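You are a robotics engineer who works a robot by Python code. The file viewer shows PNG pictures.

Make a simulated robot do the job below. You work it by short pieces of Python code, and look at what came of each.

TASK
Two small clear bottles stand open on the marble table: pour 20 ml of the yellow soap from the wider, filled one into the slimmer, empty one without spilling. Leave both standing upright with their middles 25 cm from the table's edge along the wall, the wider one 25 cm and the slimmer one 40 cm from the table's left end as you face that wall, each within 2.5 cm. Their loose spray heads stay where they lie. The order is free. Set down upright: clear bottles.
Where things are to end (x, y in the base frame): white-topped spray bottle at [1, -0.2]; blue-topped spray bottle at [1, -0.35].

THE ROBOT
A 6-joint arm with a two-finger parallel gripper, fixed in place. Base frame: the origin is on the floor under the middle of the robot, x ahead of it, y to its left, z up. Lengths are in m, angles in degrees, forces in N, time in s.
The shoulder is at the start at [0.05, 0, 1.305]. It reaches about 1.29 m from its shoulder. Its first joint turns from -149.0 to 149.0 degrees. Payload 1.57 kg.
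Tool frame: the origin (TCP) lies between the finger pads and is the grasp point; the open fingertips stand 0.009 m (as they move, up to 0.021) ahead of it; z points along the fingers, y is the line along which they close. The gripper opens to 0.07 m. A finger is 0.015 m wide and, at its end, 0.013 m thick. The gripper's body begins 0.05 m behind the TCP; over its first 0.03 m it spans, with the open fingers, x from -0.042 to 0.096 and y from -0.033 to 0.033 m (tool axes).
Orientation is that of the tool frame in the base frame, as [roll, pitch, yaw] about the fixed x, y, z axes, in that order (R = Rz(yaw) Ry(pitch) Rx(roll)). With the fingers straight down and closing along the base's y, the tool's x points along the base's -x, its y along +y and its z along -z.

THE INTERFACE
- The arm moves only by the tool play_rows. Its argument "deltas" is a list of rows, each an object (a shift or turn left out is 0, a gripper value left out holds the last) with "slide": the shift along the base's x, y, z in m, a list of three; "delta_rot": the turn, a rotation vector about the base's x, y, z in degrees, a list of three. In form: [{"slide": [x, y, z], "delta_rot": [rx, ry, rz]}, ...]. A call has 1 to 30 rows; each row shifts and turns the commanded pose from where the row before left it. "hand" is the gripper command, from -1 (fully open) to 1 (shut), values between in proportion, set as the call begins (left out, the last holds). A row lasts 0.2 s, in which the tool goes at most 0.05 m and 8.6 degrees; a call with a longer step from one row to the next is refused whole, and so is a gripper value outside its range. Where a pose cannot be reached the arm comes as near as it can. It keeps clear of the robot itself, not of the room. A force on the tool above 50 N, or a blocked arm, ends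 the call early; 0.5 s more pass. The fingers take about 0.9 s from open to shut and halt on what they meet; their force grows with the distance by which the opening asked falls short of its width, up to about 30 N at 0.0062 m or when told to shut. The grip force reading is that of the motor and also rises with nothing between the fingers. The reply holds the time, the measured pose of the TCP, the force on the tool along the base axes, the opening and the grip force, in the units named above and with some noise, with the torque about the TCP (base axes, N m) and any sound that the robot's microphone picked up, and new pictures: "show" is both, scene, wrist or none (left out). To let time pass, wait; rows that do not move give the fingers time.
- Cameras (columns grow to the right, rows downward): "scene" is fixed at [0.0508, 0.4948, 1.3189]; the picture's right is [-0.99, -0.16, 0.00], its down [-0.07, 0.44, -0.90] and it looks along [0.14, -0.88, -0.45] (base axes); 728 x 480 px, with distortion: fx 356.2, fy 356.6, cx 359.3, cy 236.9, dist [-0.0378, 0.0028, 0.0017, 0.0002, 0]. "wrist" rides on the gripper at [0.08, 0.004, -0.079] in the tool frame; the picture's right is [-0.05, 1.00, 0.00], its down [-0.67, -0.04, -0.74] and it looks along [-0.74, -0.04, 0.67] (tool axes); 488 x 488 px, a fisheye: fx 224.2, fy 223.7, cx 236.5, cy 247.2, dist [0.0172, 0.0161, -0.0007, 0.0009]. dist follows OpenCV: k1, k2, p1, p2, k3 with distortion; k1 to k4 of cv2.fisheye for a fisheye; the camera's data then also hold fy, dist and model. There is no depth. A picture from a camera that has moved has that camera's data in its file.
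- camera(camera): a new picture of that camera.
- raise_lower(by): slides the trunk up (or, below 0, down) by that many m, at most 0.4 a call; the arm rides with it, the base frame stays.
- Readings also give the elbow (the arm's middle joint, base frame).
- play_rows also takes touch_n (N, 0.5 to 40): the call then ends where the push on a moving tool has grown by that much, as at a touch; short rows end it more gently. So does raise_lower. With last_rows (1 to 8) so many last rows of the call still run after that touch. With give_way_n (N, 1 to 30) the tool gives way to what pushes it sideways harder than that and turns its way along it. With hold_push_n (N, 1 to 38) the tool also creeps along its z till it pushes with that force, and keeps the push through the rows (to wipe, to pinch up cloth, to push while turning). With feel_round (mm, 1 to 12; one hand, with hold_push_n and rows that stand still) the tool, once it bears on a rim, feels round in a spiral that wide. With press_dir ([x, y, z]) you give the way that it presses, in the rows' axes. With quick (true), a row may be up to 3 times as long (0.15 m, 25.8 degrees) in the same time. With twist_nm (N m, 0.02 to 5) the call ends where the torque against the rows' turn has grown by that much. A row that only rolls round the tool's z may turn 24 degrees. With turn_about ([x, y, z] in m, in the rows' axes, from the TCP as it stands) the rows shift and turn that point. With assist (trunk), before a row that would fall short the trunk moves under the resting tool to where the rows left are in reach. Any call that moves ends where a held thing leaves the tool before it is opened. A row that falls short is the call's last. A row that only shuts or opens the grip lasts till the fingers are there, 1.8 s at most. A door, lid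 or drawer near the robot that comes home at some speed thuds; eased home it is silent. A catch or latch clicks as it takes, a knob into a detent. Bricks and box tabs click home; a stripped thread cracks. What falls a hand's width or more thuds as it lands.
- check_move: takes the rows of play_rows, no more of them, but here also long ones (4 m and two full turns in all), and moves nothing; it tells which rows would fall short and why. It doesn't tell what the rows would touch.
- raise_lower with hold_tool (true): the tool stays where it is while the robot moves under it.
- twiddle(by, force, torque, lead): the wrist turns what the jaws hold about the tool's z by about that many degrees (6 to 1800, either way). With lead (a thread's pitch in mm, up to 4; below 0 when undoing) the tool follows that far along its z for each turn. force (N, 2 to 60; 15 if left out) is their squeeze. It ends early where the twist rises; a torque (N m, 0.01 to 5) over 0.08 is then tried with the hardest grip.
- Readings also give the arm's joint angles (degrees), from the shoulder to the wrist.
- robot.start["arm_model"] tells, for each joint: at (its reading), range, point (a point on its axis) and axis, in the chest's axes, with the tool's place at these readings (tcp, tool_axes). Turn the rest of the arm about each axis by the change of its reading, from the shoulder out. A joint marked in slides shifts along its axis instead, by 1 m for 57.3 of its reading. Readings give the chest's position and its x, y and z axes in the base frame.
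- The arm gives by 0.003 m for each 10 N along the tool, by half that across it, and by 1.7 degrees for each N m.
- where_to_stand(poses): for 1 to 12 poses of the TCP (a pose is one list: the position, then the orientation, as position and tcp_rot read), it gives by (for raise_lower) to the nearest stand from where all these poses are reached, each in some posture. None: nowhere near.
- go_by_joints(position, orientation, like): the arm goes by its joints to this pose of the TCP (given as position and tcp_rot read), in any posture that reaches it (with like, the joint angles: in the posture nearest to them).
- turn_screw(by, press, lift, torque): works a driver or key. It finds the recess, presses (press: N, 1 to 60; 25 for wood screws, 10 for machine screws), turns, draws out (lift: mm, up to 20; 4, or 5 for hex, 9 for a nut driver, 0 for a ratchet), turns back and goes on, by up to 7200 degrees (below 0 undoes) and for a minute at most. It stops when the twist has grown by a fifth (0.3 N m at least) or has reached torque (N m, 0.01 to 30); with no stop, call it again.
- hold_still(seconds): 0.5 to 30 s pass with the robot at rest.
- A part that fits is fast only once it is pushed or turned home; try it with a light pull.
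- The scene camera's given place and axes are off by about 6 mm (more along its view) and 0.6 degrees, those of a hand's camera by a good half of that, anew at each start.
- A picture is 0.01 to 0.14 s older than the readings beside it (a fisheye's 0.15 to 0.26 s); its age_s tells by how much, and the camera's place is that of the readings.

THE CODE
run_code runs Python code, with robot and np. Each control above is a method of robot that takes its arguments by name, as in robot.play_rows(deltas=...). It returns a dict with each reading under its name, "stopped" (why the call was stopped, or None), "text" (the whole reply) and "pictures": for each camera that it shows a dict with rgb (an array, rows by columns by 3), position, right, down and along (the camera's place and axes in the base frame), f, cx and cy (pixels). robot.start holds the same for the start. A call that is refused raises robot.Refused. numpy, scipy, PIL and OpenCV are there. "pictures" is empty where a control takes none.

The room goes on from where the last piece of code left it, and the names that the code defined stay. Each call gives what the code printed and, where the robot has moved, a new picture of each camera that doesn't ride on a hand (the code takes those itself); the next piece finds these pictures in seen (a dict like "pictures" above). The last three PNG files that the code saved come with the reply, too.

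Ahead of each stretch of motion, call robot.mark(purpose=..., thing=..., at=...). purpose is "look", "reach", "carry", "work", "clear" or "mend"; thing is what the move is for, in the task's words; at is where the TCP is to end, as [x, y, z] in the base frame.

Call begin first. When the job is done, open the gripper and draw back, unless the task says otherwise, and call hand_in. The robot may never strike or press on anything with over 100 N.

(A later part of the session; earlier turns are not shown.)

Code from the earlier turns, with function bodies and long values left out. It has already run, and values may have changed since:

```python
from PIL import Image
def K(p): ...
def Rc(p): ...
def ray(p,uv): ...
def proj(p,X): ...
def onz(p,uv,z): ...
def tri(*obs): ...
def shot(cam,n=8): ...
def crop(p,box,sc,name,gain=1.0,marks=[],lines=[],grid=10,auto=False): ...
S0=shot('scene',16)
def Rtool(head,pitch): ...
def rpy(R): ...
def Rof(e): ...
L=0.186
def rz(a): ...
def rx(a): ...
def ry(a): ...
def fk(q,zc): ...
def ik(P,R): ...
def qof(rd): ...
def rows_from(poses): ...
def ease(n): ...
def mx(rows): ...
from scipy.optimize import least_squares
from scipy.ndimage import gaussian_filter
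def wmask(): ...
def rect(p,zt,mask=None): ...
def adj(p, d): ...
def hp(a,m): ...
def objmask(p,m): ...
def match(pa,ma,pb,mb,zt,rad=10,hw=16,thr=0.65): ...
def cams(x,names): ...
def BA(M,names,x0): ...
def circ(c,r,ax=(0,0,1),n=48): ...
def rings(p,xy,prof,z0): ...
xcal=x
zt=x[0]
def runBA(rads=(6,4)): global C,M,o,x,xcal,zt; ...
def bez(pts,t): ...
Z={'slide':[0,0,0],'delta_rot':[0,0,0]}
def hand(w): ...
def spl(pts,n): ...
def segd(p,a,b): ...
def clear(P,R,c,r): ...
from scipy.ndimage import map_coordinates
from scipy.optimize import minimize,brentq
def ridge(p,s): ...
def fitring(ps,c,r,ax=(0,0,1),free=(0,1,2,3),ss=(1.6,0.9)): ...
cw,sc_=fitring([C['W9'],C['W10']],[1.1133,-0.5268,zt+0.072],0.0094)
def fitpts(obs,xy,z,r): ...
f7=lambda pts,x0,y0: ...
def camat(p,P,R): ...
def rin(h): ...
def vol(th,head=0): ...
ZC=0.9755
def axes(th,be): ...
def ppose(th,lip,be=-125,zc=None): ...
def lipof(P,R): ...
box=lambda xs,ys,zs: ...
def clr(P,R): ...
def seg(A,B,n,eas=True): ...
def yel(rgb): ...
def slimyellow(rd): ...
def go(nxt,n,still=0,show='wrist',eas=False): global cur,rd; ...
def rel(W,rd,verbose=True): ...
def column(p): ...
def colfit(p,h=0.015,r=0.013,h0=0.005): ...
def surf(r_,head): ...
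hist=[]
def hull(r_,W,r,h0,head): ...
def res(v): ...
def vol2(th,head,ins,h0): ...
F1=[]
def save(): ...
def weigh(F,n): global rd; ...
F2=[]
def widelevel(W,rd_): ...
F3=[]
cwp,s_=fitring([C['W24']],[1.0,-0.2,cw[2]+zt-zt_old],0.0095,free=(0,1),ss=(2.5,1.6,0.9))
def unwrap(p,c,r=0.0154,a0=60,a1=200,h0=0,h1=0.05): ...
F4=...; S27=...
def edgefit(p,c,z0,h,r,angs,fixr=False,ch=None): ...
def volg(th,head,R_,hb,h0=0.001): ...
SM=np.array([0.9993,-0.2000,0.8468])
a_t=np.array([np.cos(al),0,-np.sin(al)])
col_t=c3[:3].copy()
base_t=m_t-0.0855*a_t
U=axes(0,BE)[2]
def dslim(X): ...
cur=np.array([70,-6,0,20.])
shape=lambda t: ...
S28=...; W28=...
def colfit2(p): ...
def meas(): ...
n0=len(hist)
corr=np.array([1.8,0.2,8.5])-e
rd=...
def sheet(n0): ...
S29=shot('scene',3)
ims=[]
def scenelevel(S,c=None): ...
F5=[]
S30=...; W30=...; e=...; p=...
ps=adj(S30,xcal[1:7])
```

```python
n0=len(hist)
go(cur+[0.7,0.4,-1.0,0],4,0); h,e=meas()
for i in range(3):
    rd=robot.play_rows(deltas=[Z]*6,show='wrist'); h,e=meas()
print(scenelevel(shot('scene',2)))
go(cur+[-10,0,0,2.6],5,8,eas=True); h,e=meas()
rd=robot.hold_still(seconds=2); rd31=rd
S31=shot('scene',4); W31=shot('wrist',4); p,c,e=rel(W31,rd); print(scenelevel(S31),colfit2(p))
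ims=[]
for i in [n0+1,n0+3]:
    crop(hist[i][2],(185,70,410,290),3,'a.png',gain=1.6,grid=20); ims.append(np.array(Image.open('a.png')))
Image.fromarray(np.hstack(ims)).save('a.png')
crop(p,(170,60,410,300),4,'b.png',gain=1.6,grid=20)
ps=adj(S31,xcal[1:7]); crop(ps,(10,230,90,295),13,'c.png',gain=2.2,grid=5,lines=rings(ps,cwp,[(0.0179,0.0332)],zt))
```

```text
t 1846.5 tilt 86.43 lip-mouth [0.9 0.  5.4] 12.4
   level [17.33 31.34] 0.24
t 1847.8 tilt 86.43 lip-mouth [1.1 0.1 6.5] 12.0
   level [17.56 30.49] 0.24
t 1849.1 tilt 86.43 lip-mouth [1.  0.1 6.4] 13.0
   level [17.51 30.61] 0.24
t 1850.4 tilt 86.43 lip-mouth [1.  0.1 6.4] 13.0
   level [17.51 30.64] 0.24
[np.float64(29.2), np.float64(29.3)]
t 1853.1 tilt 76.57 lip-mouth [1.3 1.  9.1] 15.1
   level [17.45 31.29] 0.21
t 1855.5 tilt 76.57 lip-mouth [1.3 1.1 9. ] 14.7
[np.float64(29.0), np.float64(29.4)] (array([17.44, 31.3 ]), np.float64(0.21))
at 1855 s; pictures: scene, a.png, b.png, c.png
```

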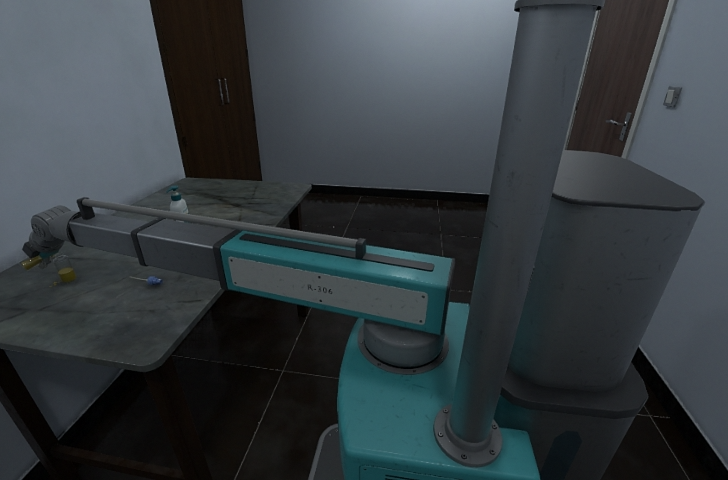

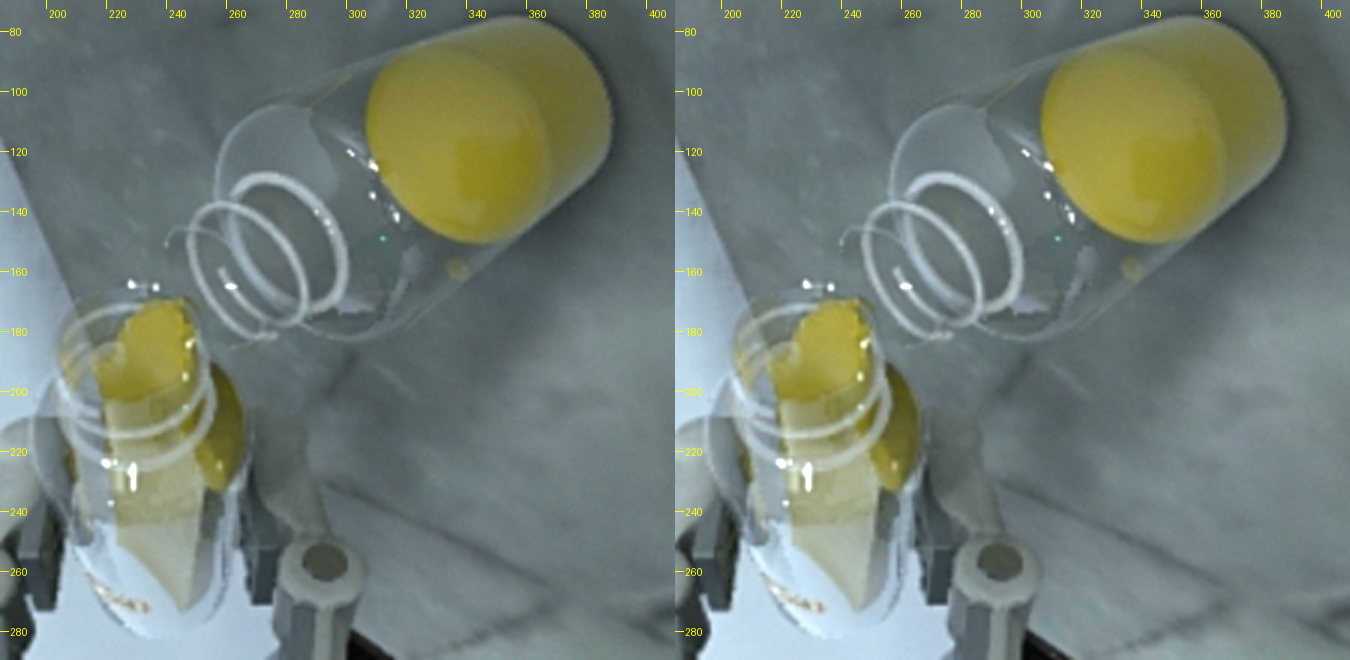

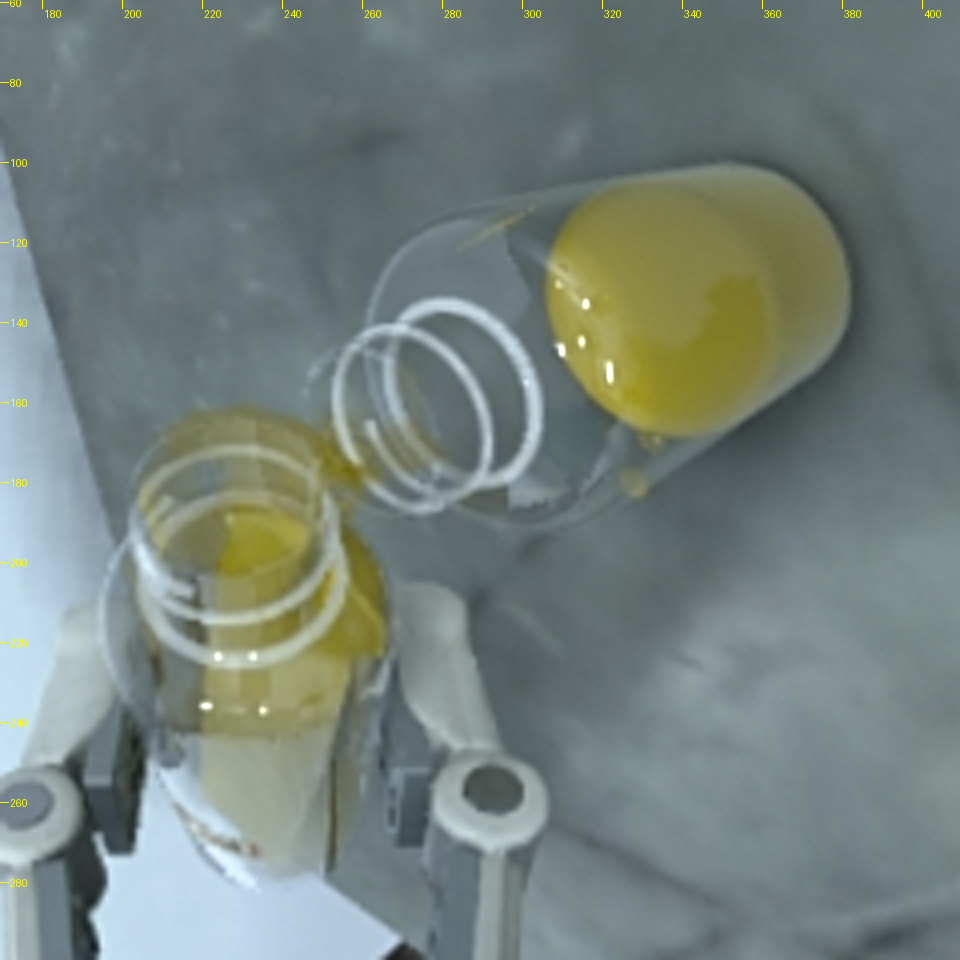

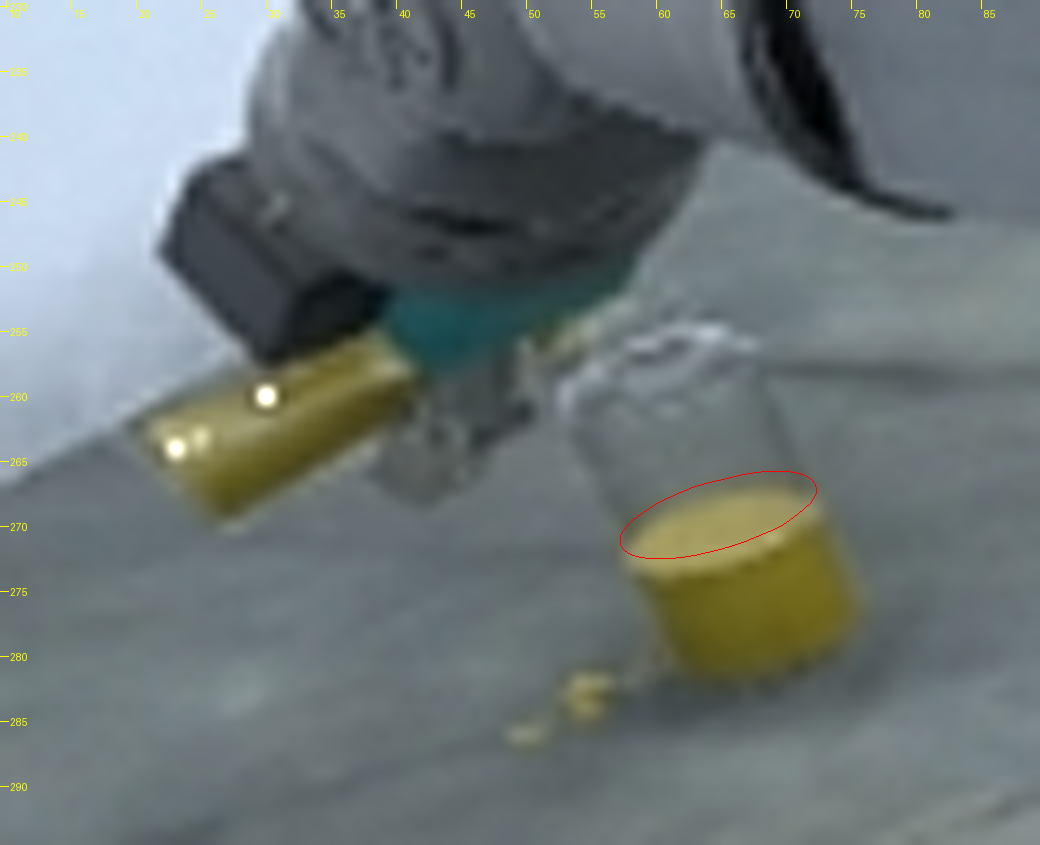

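```python
robot.mark(purpose='carry',thing='slimmer clear bottle',at=[0.9985,-0.349,0.801])
mid=np.array([70,-2,0,15.]); end=np.array([50,-14,0,36.])
poses=seg(cur,mid,3,False)+seg(mid,end,6,False)[1:]; print([clr(*q) for q in poses])
rows=rows_from(poses)+[Z]*2; print(robot.check_move(deltas=rows)['text'])
rd=robot.play_rows(deltas=rows); cur=end; print(rd['text'])
F6=[]; weigh(F6,6); rd32=rd
W32=shot('wrist',10); S32=shot('scene',10); p,c,e=rel(W32,rd); print(scenelevel(S32),colfit2(p))
crop(W32,(185,155,280,290),8,'a.png',gain=1.7)
crop(W32,(150,80,430,320),4,'b.png',gain=1.5,grid=20)
crop(S32,(5,230,85,295),13,'c.png',gain=2.2,grid=5)
```

```text
[(np.float64(0.0017), np.float64(0.0152)), (np.float64(0.003), np.float64(0.0152)), (np.float64(0.0046), np.float64(0.0151)), (np.float64(0.0065), np.float64(0.0149)), (np.float64(0.0093), np.float64(0.0142)), (np.float64(0.0118), np.float64(0.0134)), (np.float64(0.0143), np.float64(0.0125)), (np.float64(0.0169), np.float64(0.0116)), (np.float64(0.0197), np.float64(0.0106)), (np.float64(0.0226), np.float64(0.0098))]
every row is in reach
t: 1857.7
position: [1.0221, -0.1503, 0.86]
tcp_rot: [-134.3, -26.9, -98.0]
wrist_force: [0.1, 0.3, -0.9]
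mean force: [0.07, -0.02, -0.08]
moment: [0.0, -0.01, -0.01]
gripper_width: 0.0301
finger_force: 11.0
joint angles: [5.0, 0.0, 10.9, 10.5, -29.5, -45.6, -86.4]
elbow: [0.7999, -0.0638, 0.9753]
joints allow a turn about the tool's z of: [260.0, -80.0]
trunk travel left (down, up): [-0.471, 0.499]
chest position: [0.0003, -0.0005, 0.9764]
chest axes: [[1.0, 0.0, -0.0002], [0.0, 1.0, 0.0], [0.0002, 0.0, 1.0]]
2037.9 [-0.26 -0.31 -0.31 -0.34 -0.31 -0.29] n 6 mean [ 0.0117  0.0117 -0.3033] sd [0.012 0.028 0.027] grip 0.0301 11.0 231
t 2037.9 tilt 50.07 lip-mouth [-14.5   0.4  36.1] 16.5
[np.float64(29.2), np.float64(29.4)] (array([17.58, 32.35]), np.float64(0.17))
at 2038 s; pictures: scene, a.png, b.png, c.png
```

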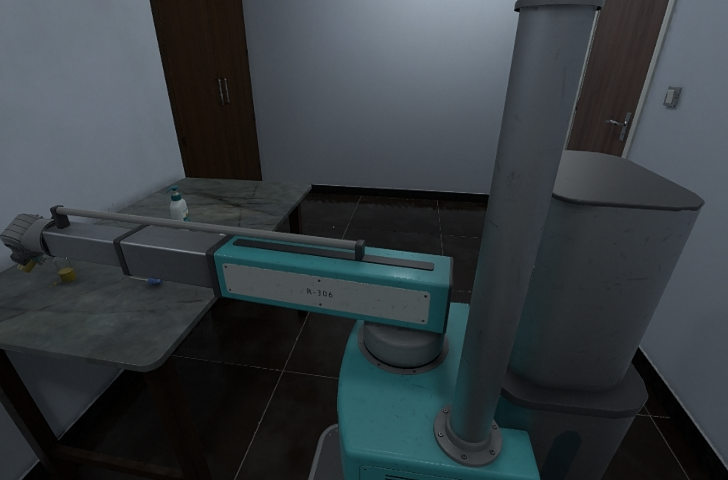

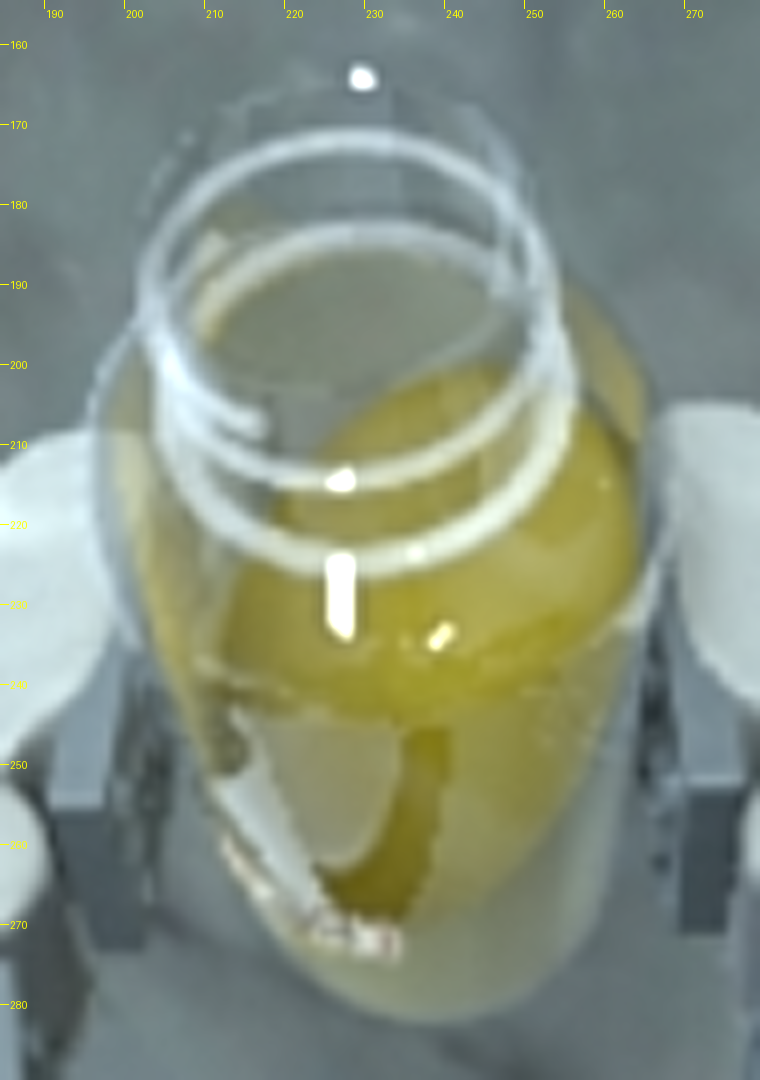

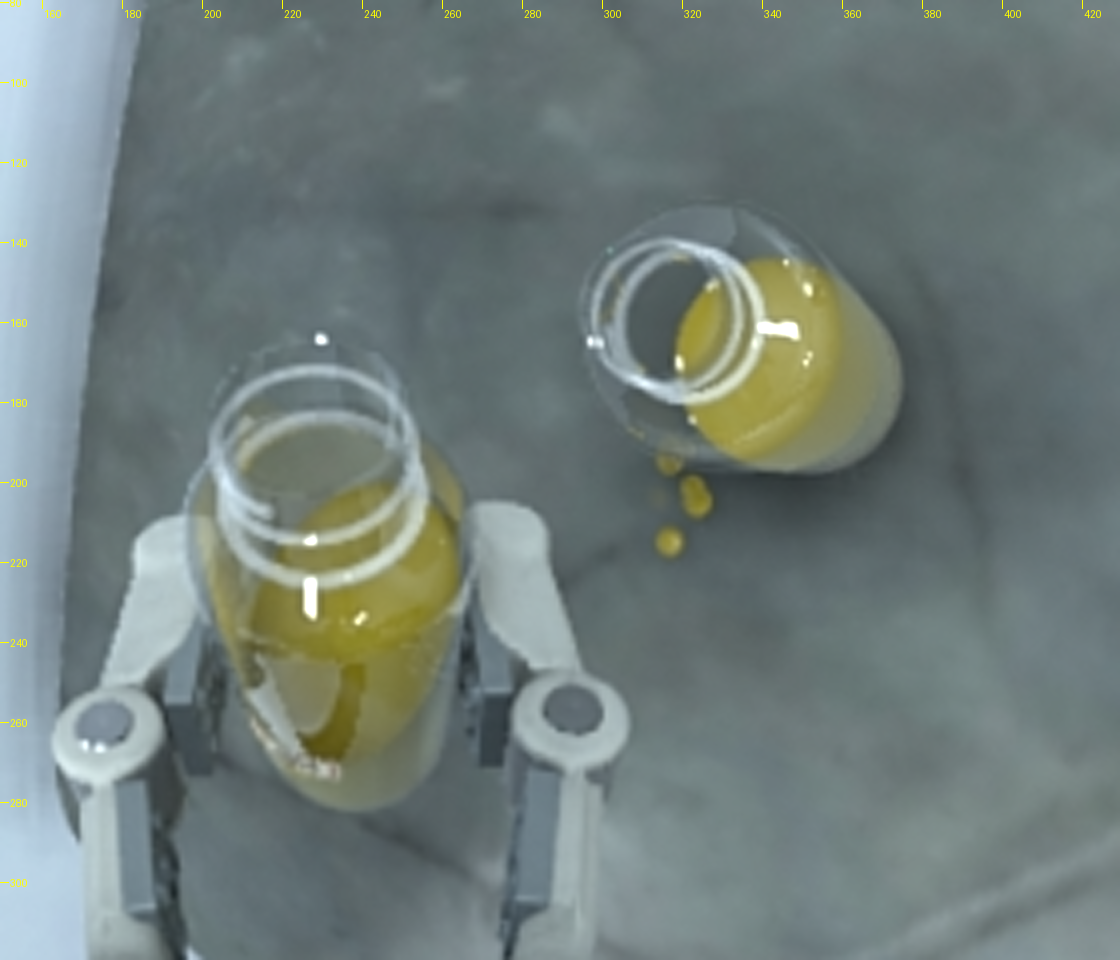

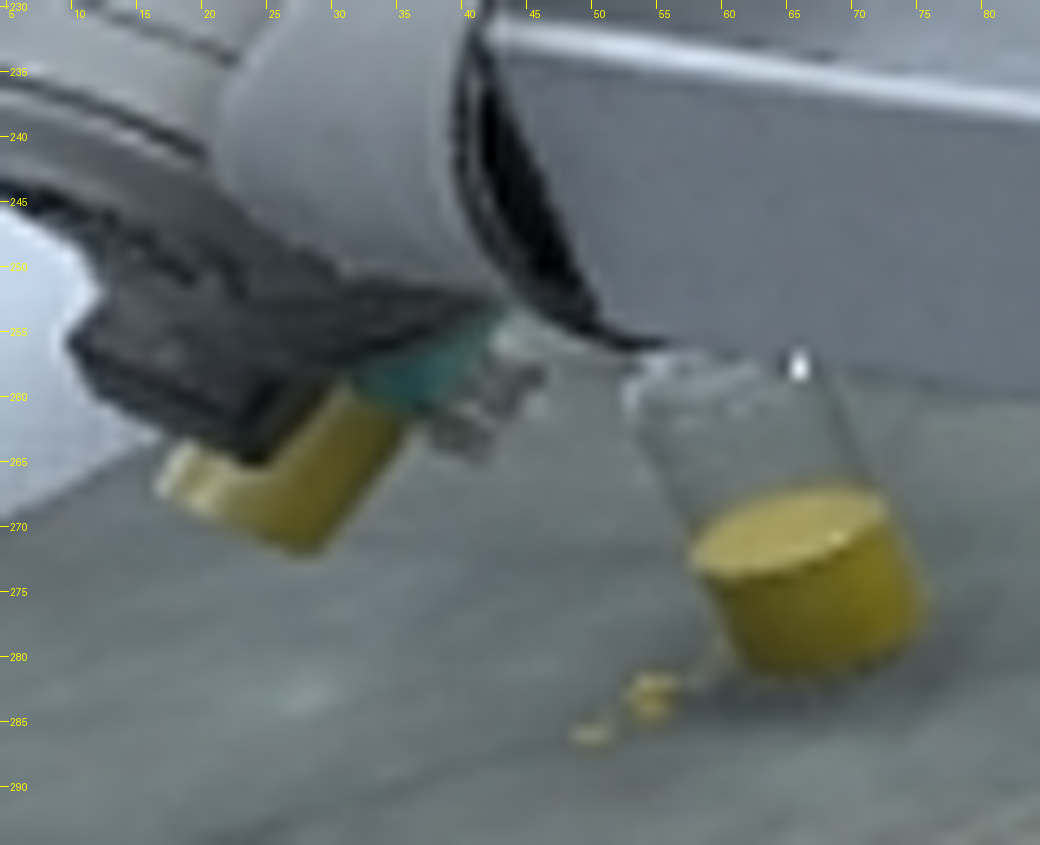

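```python
P=np.array(rd32['position']);R=Rof(rd32['tcp_rot']); p=camat(W32,P,R)
w,s2=fitring([camat(W32,np.zeros(3),np.eye(3))],col_t,0.00955,ax=a_t,free=(0,1,2)); print('slip',((w[:3]-col_t)*1e3).round(2),s2)
B=P+R@base_t; a=R@a_t
pts=[(185+u/8-.5,155+v/8-.5) for u,v in [(470,365),(400,385),(330,435),(275,520),(228,620),(600,435),(635,520),(625,640),(575,770),(520,860),(455,910)]]
def f(v):
    X=onz(p,pts,(B+a*v[0]*1e-3)[2])-B; return np.linalg.norm(X-np.outer(X@a,a),axis=1)*1e3-v[1]
o=least_squares(f,[34,14.7]); print(o.x,o.fun.round(2),'ml',np.pi*o.x[1]**2*(o.x[0]-1.0)/1e3)
h_,r_=o.x*1e-3; X=circ(B+a*h_,r_,a); X=X+np.outer(((B+a*h_)[2]-X[:,2])/a[2],a)
crop(p,(185,155,280,290),8,'a.png',gain=1.7,lines=[proj(p,X),proj(p,circ(B+a*0.002,0.0153,a))])
print('weights g',[round(-np.mean(np.array(F)[:,2])/9.81e-3,1) for F in (F1,F2+F3,F4,F5+F6)])
```

```text
slip [-0.1   0.08  0.22] 12.913558493209617
[39.70214413 14.54849993] [-0.06  0.16  0.42 -0.16  0.2  -0.43 -0.18 -0.44 -0.4   0.4   0.48] ml 25.734831635846632
weights g [np.float64(42.0), np.float64(34.7), np.float64(37.2), np.float64(30.9)]
at 2038 s; pictures: a.png
```

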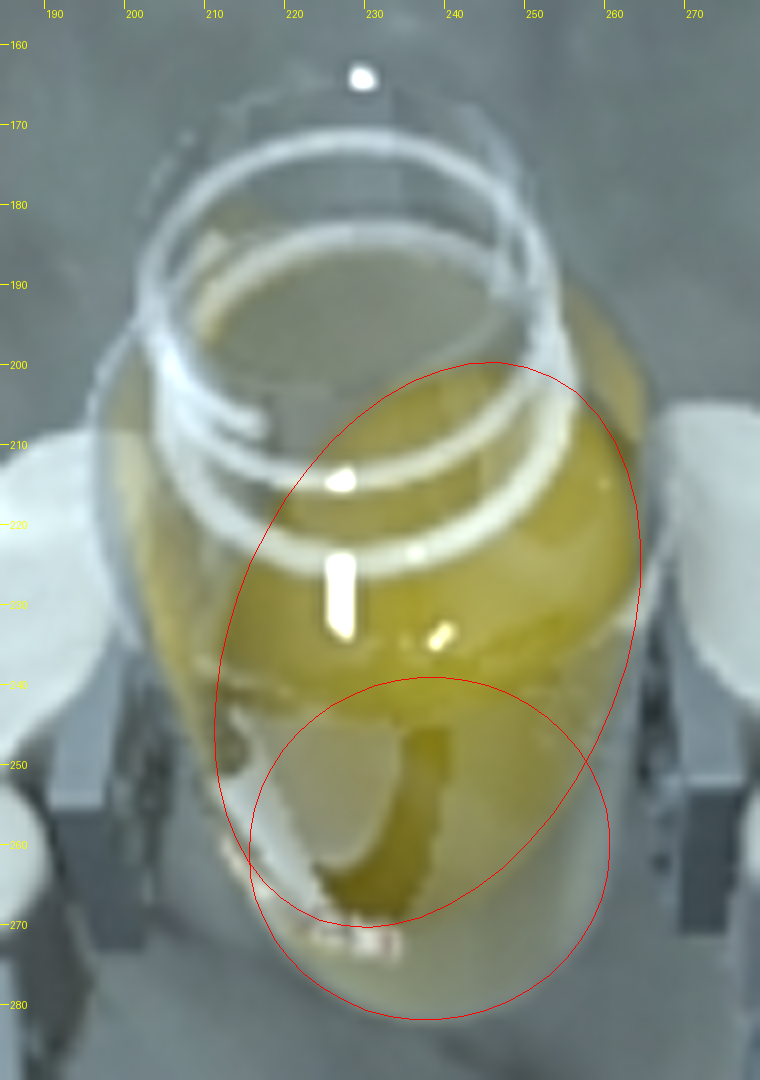

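```python
weigh(F6,6); print('now g',-np.mean(np.array(F5+F6)[:,2])/9.81e-3)
W33=shot('wrist',6); S33=shot('scene',8); print(scenelevel(S33))
ps=adj(S0,xcal[1:7]); c=cw; d=c[:2]-ps['position'][:2]; a0=np.arctan2(d[1],d[0]); g=ps['rgb'][...,0]; an=np.radians(np.arange(130,231,4))
f=lambda h:map_coordinates(g,proj(ps,np.c_[c[0]+0.0179*np.cos(a0+an),c[1]+0.0179*np.sin(a0+an),np.full(len(an),zt+h)])[:,::-1].T,order=3).mean()
hs=np.arange(0.045,0.06,0.0001); print('start level by scene',hs[np.argmax([f(h+.0015)-f(h-.0015) for h in hs])])
ts=[h[0] for h in hist]; ims=[]
for w_ in [W28]+[hist[ts.index(t)][2] for t in (1654.5,1656.3,1659.8,1661.9,1665.4)]+[W30,hist[ts.index(1850.4)][2],W31,W33]:
    crop(w_,(195,160,272,288),5,'a.png',gain=1.6); ims.append(np.array(Image.open('a.png')))
Image.fromarray(np.hstack(ims[:5])).save('a.png'); Image.fromarray(np.hstack(ims[5:])).save('b.png')
```

```text
2217.9 [-0.36 -0.33 -0.36 -0.27 -0.33 -0.3 ] n 12 mean [ 0.0083  0.0017 -0.3142] sd [0.02  0.033 0.032] grip 0.0294 10.6 233
now g 31.65703930229924
[np.float64(29.1), np.float64(29.4)]
start level by scene 0.052900000000000225
at 2218 s; pictures: scene, a.png, b.png
```

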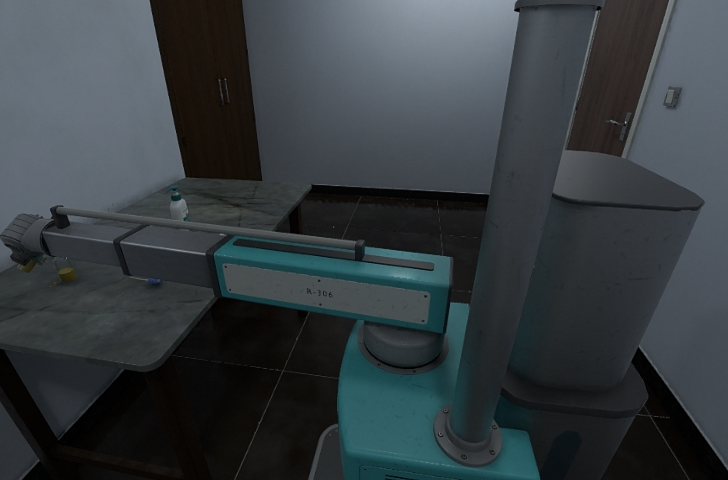

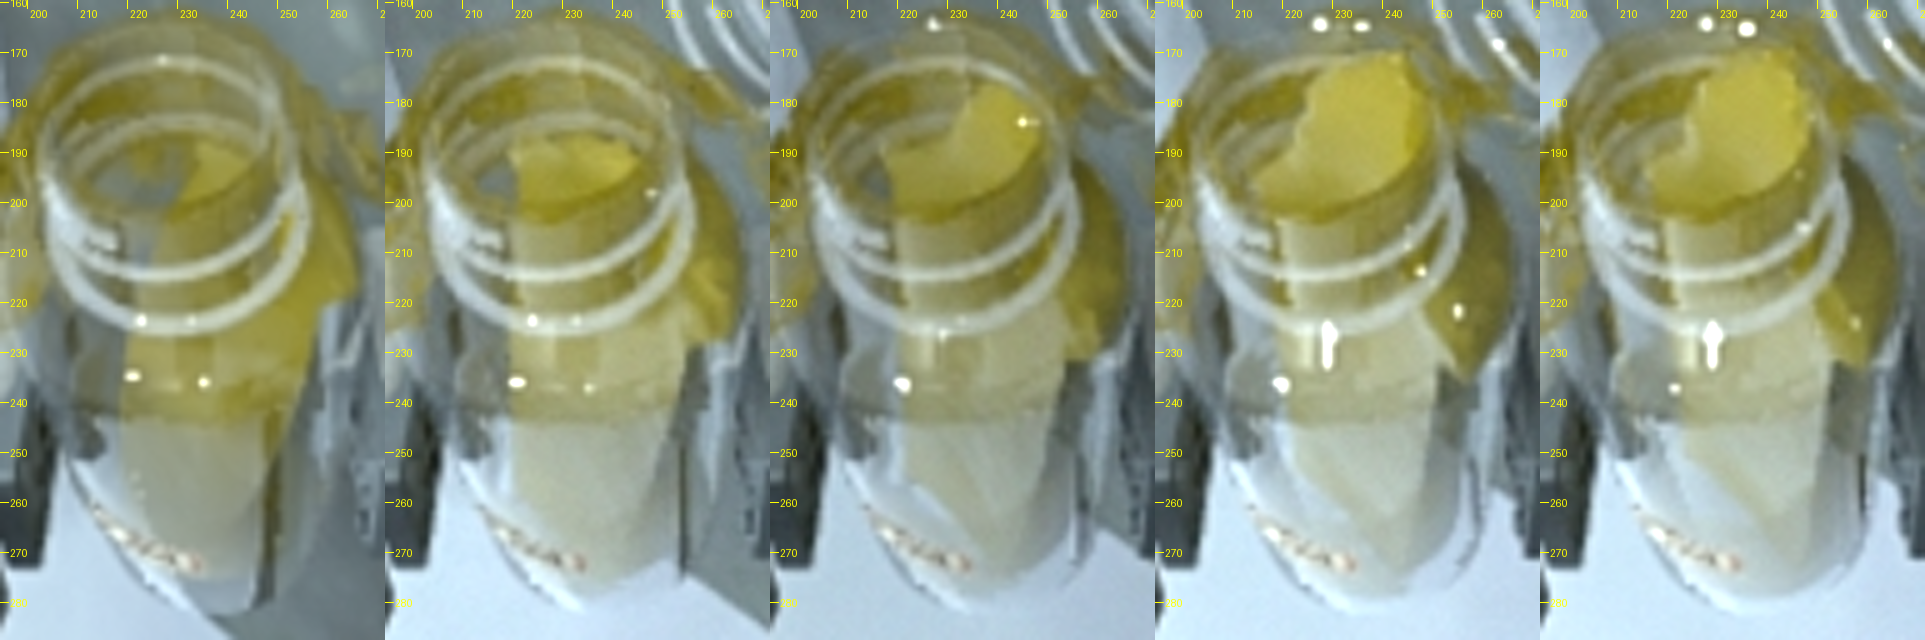

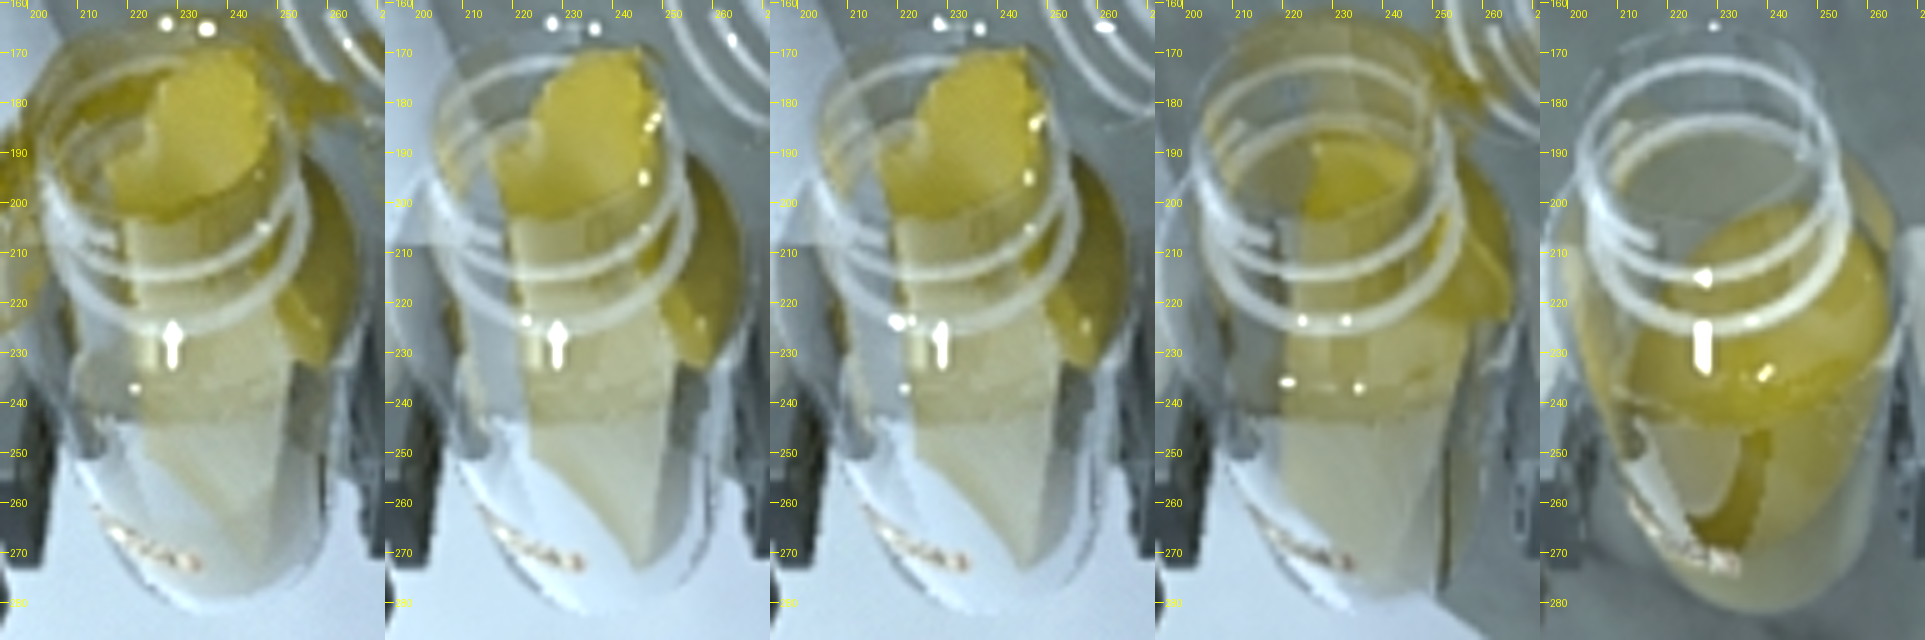

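```python
w,s2=fitring([camat(W33,np.zeros(3),np.eye(3))],col_t,0.00955,ax=a_t,free=(0,1,2)); slip=(w[:3]-col_t)*1e3; print('slip',slip.round(2),s2)
def meas2():
    p,c,e=rel(rd['pictures']['wrist'],rd); S=dict(rd['pictures']['scene']); S['rgb']=S['rgb'].astype(float); lv=scenelevel(S); h=float(np.mean(lv)); print('   level',lv); hist.append((rd['t'],h,p)); return h,e
if np.abs(slip).max()<1:
    robot.mark(purpose='mend',thing='slimmer clear bottle (pour the excess soap back into the wider one)',at=ppose(87.6,SM+[0,0,0.0065]+0.0015*U)[0].tolist())
    n0=len(hist); mid=np.array([70,-2,-0.4,15.]); end=np.array([80,1.8,-0.4,8.0])
    rd=robot.play_rows(deltas=rows_from(seg(cur,mid,6,False)+seg(mid,end,4,False)[1:])+[Z]*2,show='both'); cur=end; h,e=meas2()
    corr=np.array([1.8,0.0,8.3])-e
    if np.abs(corr).max()<2.5:
        go(np.r_[85.5,cur[1:]+corr+[0,0,-1.5]],6,0,show='both'); h,e=meas2()
        go(cur+[1.8,0,0,-0.2],10,0,show='both'); h,e=meas2()
        for i in range(9):
            if h>=32.1 or rd['stopped'] or abs(e[0]-1.5)>3 or abs(e[1])>3: break
            th=lipof(rd['position'],Rof(rd['tcp_rot']))[1]
            if i>=1 and th<87.75 and cur[0]<88.1: go(cur+[0.25,0,0,0],2,0,show='both')
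            else: rd=robot.play_rows(deltas=[Z]*2,show='both')
            h,e=meas2()
        go(np.r_[76,cur[1:]+[0,0,2.6]],5,8,show='both',eas=True); h,e=meas2()
    ims=[]
    for i in np.linspace(n0+1,len(hist)-1,4).astype(int):
        crop(hist[i][2],(185,60,410,285),3,'b.png',gain=1.6,grid=20); ims.append(np.array(Image.open('b.png')))
    Image.fromarray(np.hstack(ims[:2])).save('a.png'); Image.fromarray(np.hstack(ims[2:])).save('b.png')
    S34=shot('scene',4); print(scenelevel(S34)); ps=adj(S34,xcal[1:7]); crop(ps,(10,230,90,295),13,'c.png',gain=2.2,grid=5,lines=rings(ps,cwp,[(0.0179,0.0328)],zt))
```

```text
slip [ 0.03  0.11 -0.05] 13.271979021834703
t 2220.4 tilt 79.93 lip-mouth [ 1.2 -0.9  8.9] 14.6
   level [np.float64(29.2), np.float64(29.4)]
t 2224.1 tilt 85.42 lip-mouth [2.2 0.8 6.4] 12.9
   level [np.float64(29.2), np.float64(29.4)]
t 2228.3 tilt 87.11 lip-mouth [0.9 0.5 6. ] 12.3
   level [np.float64(29.8), np.float64(30.0)]
t 2228.8 tilt 87.11 lip-mouth [0.9 0.7 5.9] 13.7
   level [np.float64(29.7), np.float64(30.0)]
t 2229.3 tilt 87.11 lip-mouth [0.9 0.7 6. ] 13.9
   level [np.float64(29.8), np.float64(29.9)]
t 2230.0 tilt 87.74 lip-mouth [1.  0.7 6.5] 12.6
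   level [np.float64(29.9), np.float64(30.0)]
t 2232.8 tilt 87.74 lip-mouth [0.5 1.7 6.3] 13.8
   level [np.float64(31.5), np.float64(31.2)]
t 2233.5 tilt 88.24 lip-mouth [0.6 1.4 5.8] 12.4
   level [np.float64(31.3), np.float64(31.6)]
t 2234.1 tilt 88.24 lip-mouth [0.7 1.3 5.5] 11.9
   level [np.float64(31.4), np.float64(31.5)]
t 2234.7 tilt 88.24 lip-mouth [0.8 1.2 5.5] 13.9
   level [np.float64(31.4), np.float64(31.5)]
t 2235.3 tilt 88.24 lip-mouth [0.7 1.3 5.5] 12.3
   level [np.float64(31.3), np.float64(31.5)]
t 2235.9 tilt 88.24 lip-mouth [0.8 1.2 5.5] 12.5
   level [np.float64(31.4), np.float64(31.5)]
t 2238.5 tilt 76.15 lip-mouth [0.9 1.1 8.6] 15.3
   level [np.float64(31.5), np.float64(31.9)]
[np.float64(31.4), np.float64(31.8)]
at 2239 s; pictures: scene, a.png, b.png, c.png
```

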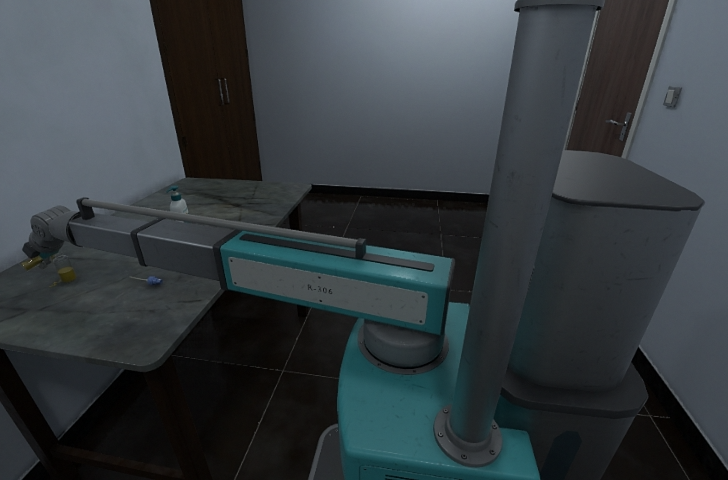

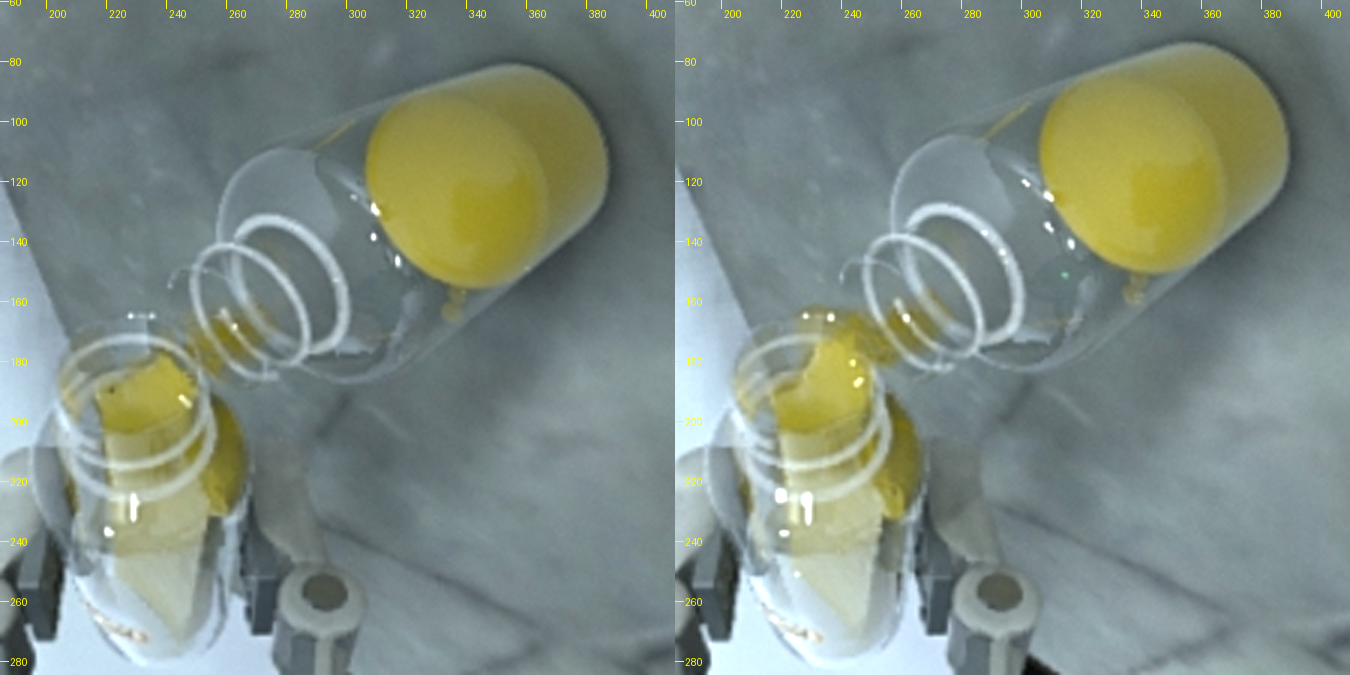

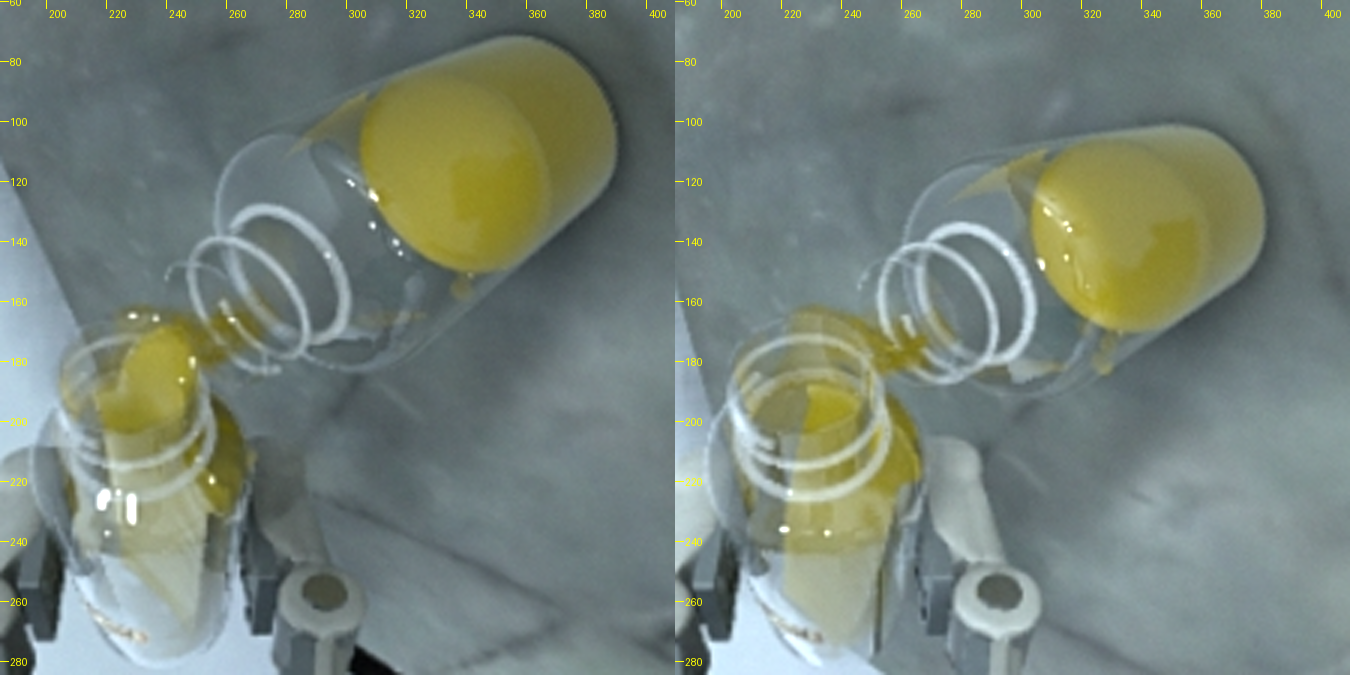

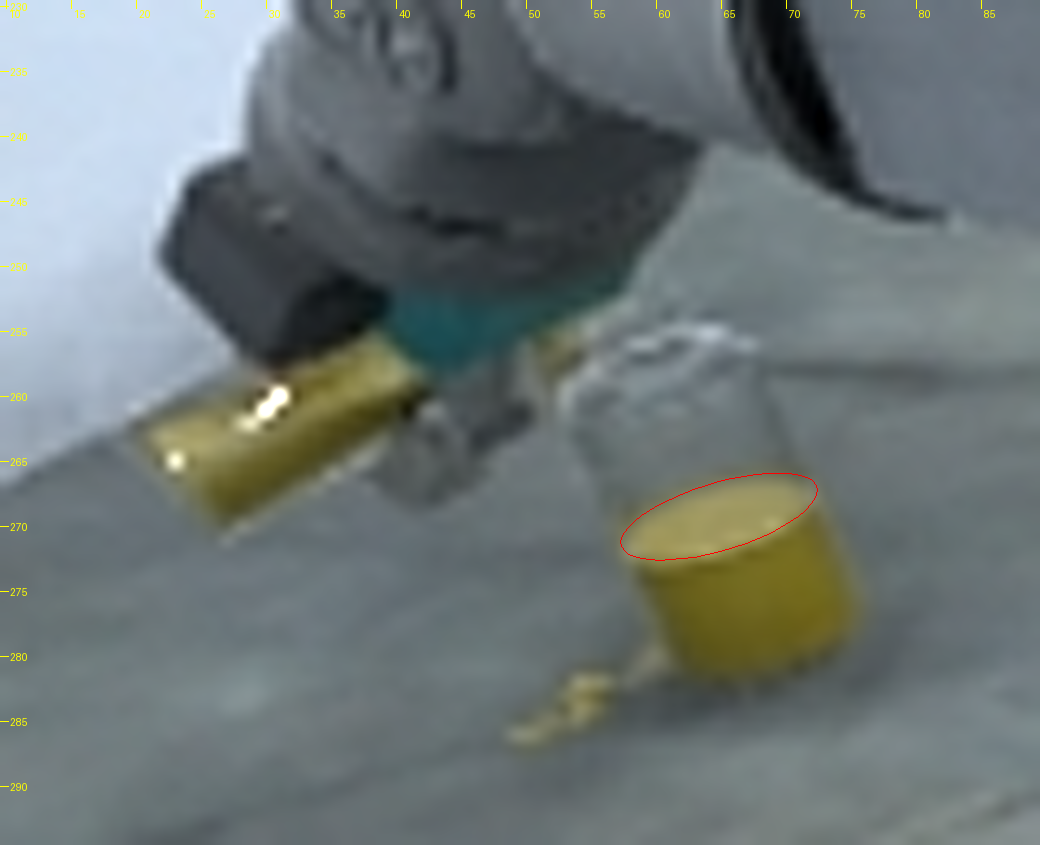

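```python
Rh=Rtool(-33,20.5); Ph=np.array([1.0,-0.35,0])-Rh@base_t; Ph[2]=ZC+L*Rh[2,2]; qa=ik(Ph,Rh)[0]
mid=np.array([70,-6,0,21.]); first=seg(cur,mid,3,False); qb=ik(*first[-1])[0]
poses=first+[fk(qa+(qb-qa)*shape(t),ZC) for t in ease(19)][::-1][1:]; cl=[min(clr(*q)) for q in poses]; print(cl)
rows=rows_from(poses)+[Z]; ck=robot.check_move(deltas=rows)['text']; print(mx(rows),ck)
if min(cl[3:])>0.011 and ck.startswith('every'):
    robot.mark(purpose='carry',thing='slimmer clear bottle',at=[float(Ph[0]),float(Ph[1]),0.801])
    rd=robot.play_rows(deltas=rows); print(rd['text']); print('axis',Rof(rd['tcp_rot'])@a_t)
    if rd['stopped'] is None:
        rd=robot.raise_lower(by=-0.111,touch_n=2.5); print(rd['text'])
        rd=robot.hold_still(seconds=1.0); print(rd['mean force']); rd35=rd
        W35=shot('wrist',8); crop(W35,(0,0,488,488),2,'a.png',gain=1.4,grid=50)
```

```text
[np.float64(0.0015), np.float64(0.0049), np.float64(0.0091), np.float64(0.0135), np.float64(0.016), np.float64(0.0152), np.float64(0.0165), np.float64(0.014), np.float64(0.0143), np.float64(0.0166), np.float64(0.0169), np.float64(0.0207), np.float64(0.0263), np.float64(0.0279), np.float64(0.0243), np.float64(0.0261), np.float64(0.0332), np.float64(0.0447), np.float64(0.0462), np.float64(0.0538), np.float64(0.0664), np.float64(0.0802), np.float64(0.0931)]
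(np.float64(0.020032692618446635), np.float64(5.915568258781291)) every row is in reach
t: 2244.0
position: [0.9992, -0.3468, 0.9113]
tcp_rot: [180.0, -69.4, -32.9]
wrist_force: [0.3, 0.4, -0.7]
moment: [0.0, -0.03, 0.01]
gripper_width: 0.0294
finger_force: 10.6
joint angles: [17.4, 0.0, 10.6, 10.2, -35.6, -25.6, -141.5]
elbow: [0.7575, -0.2196, 0.9727]
joints allow a turn about the tool's z of: [310.0, -30.0]
trunk travel left (down, up): [-0.471, 0.499]
chest position: [0.0003, -0.0004, 0.9767]
chest axes: [[1.0, 0.0, -0.0002], [0.0, 1.0, -0.0001], [0.0002, 0.0001, 1.0]]
axis [ 1.46541237e-03 -9.48017775e-04  9.99998477e-01]
t: 2251.6
position: [1.0, -0.3485, 0.8012]
tcp_rot: [-179.9, -69.5, -33.0]
wrist_force: [0.1, -0.2, 2.1]
moment: [0.01, -0.01, 0.01]
gripper_width: 0.0294
finger_force: 11.3
joint angles: [17.5, 0.0, 10.5, 10.2, -35.8, -25.5, -141.4]
elbow: [0.7574, -0.2221, 0.8669]
trunk travel left (down, up): [-0.362, 0.608]
chest position: [-0.0001, 0.001, 0.8672]
chest axes: [[1.0, 0.0, 0.0], [0.0, 1.0, -0.0001], [0.0, 0.0001, 1.0]]
stopped: the force on the tool changed by as much as was asked; the commanded pose is now the measured one
[0.29, -0.25, 1.75]
at 2253 s; pictures: scene, a.png
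```

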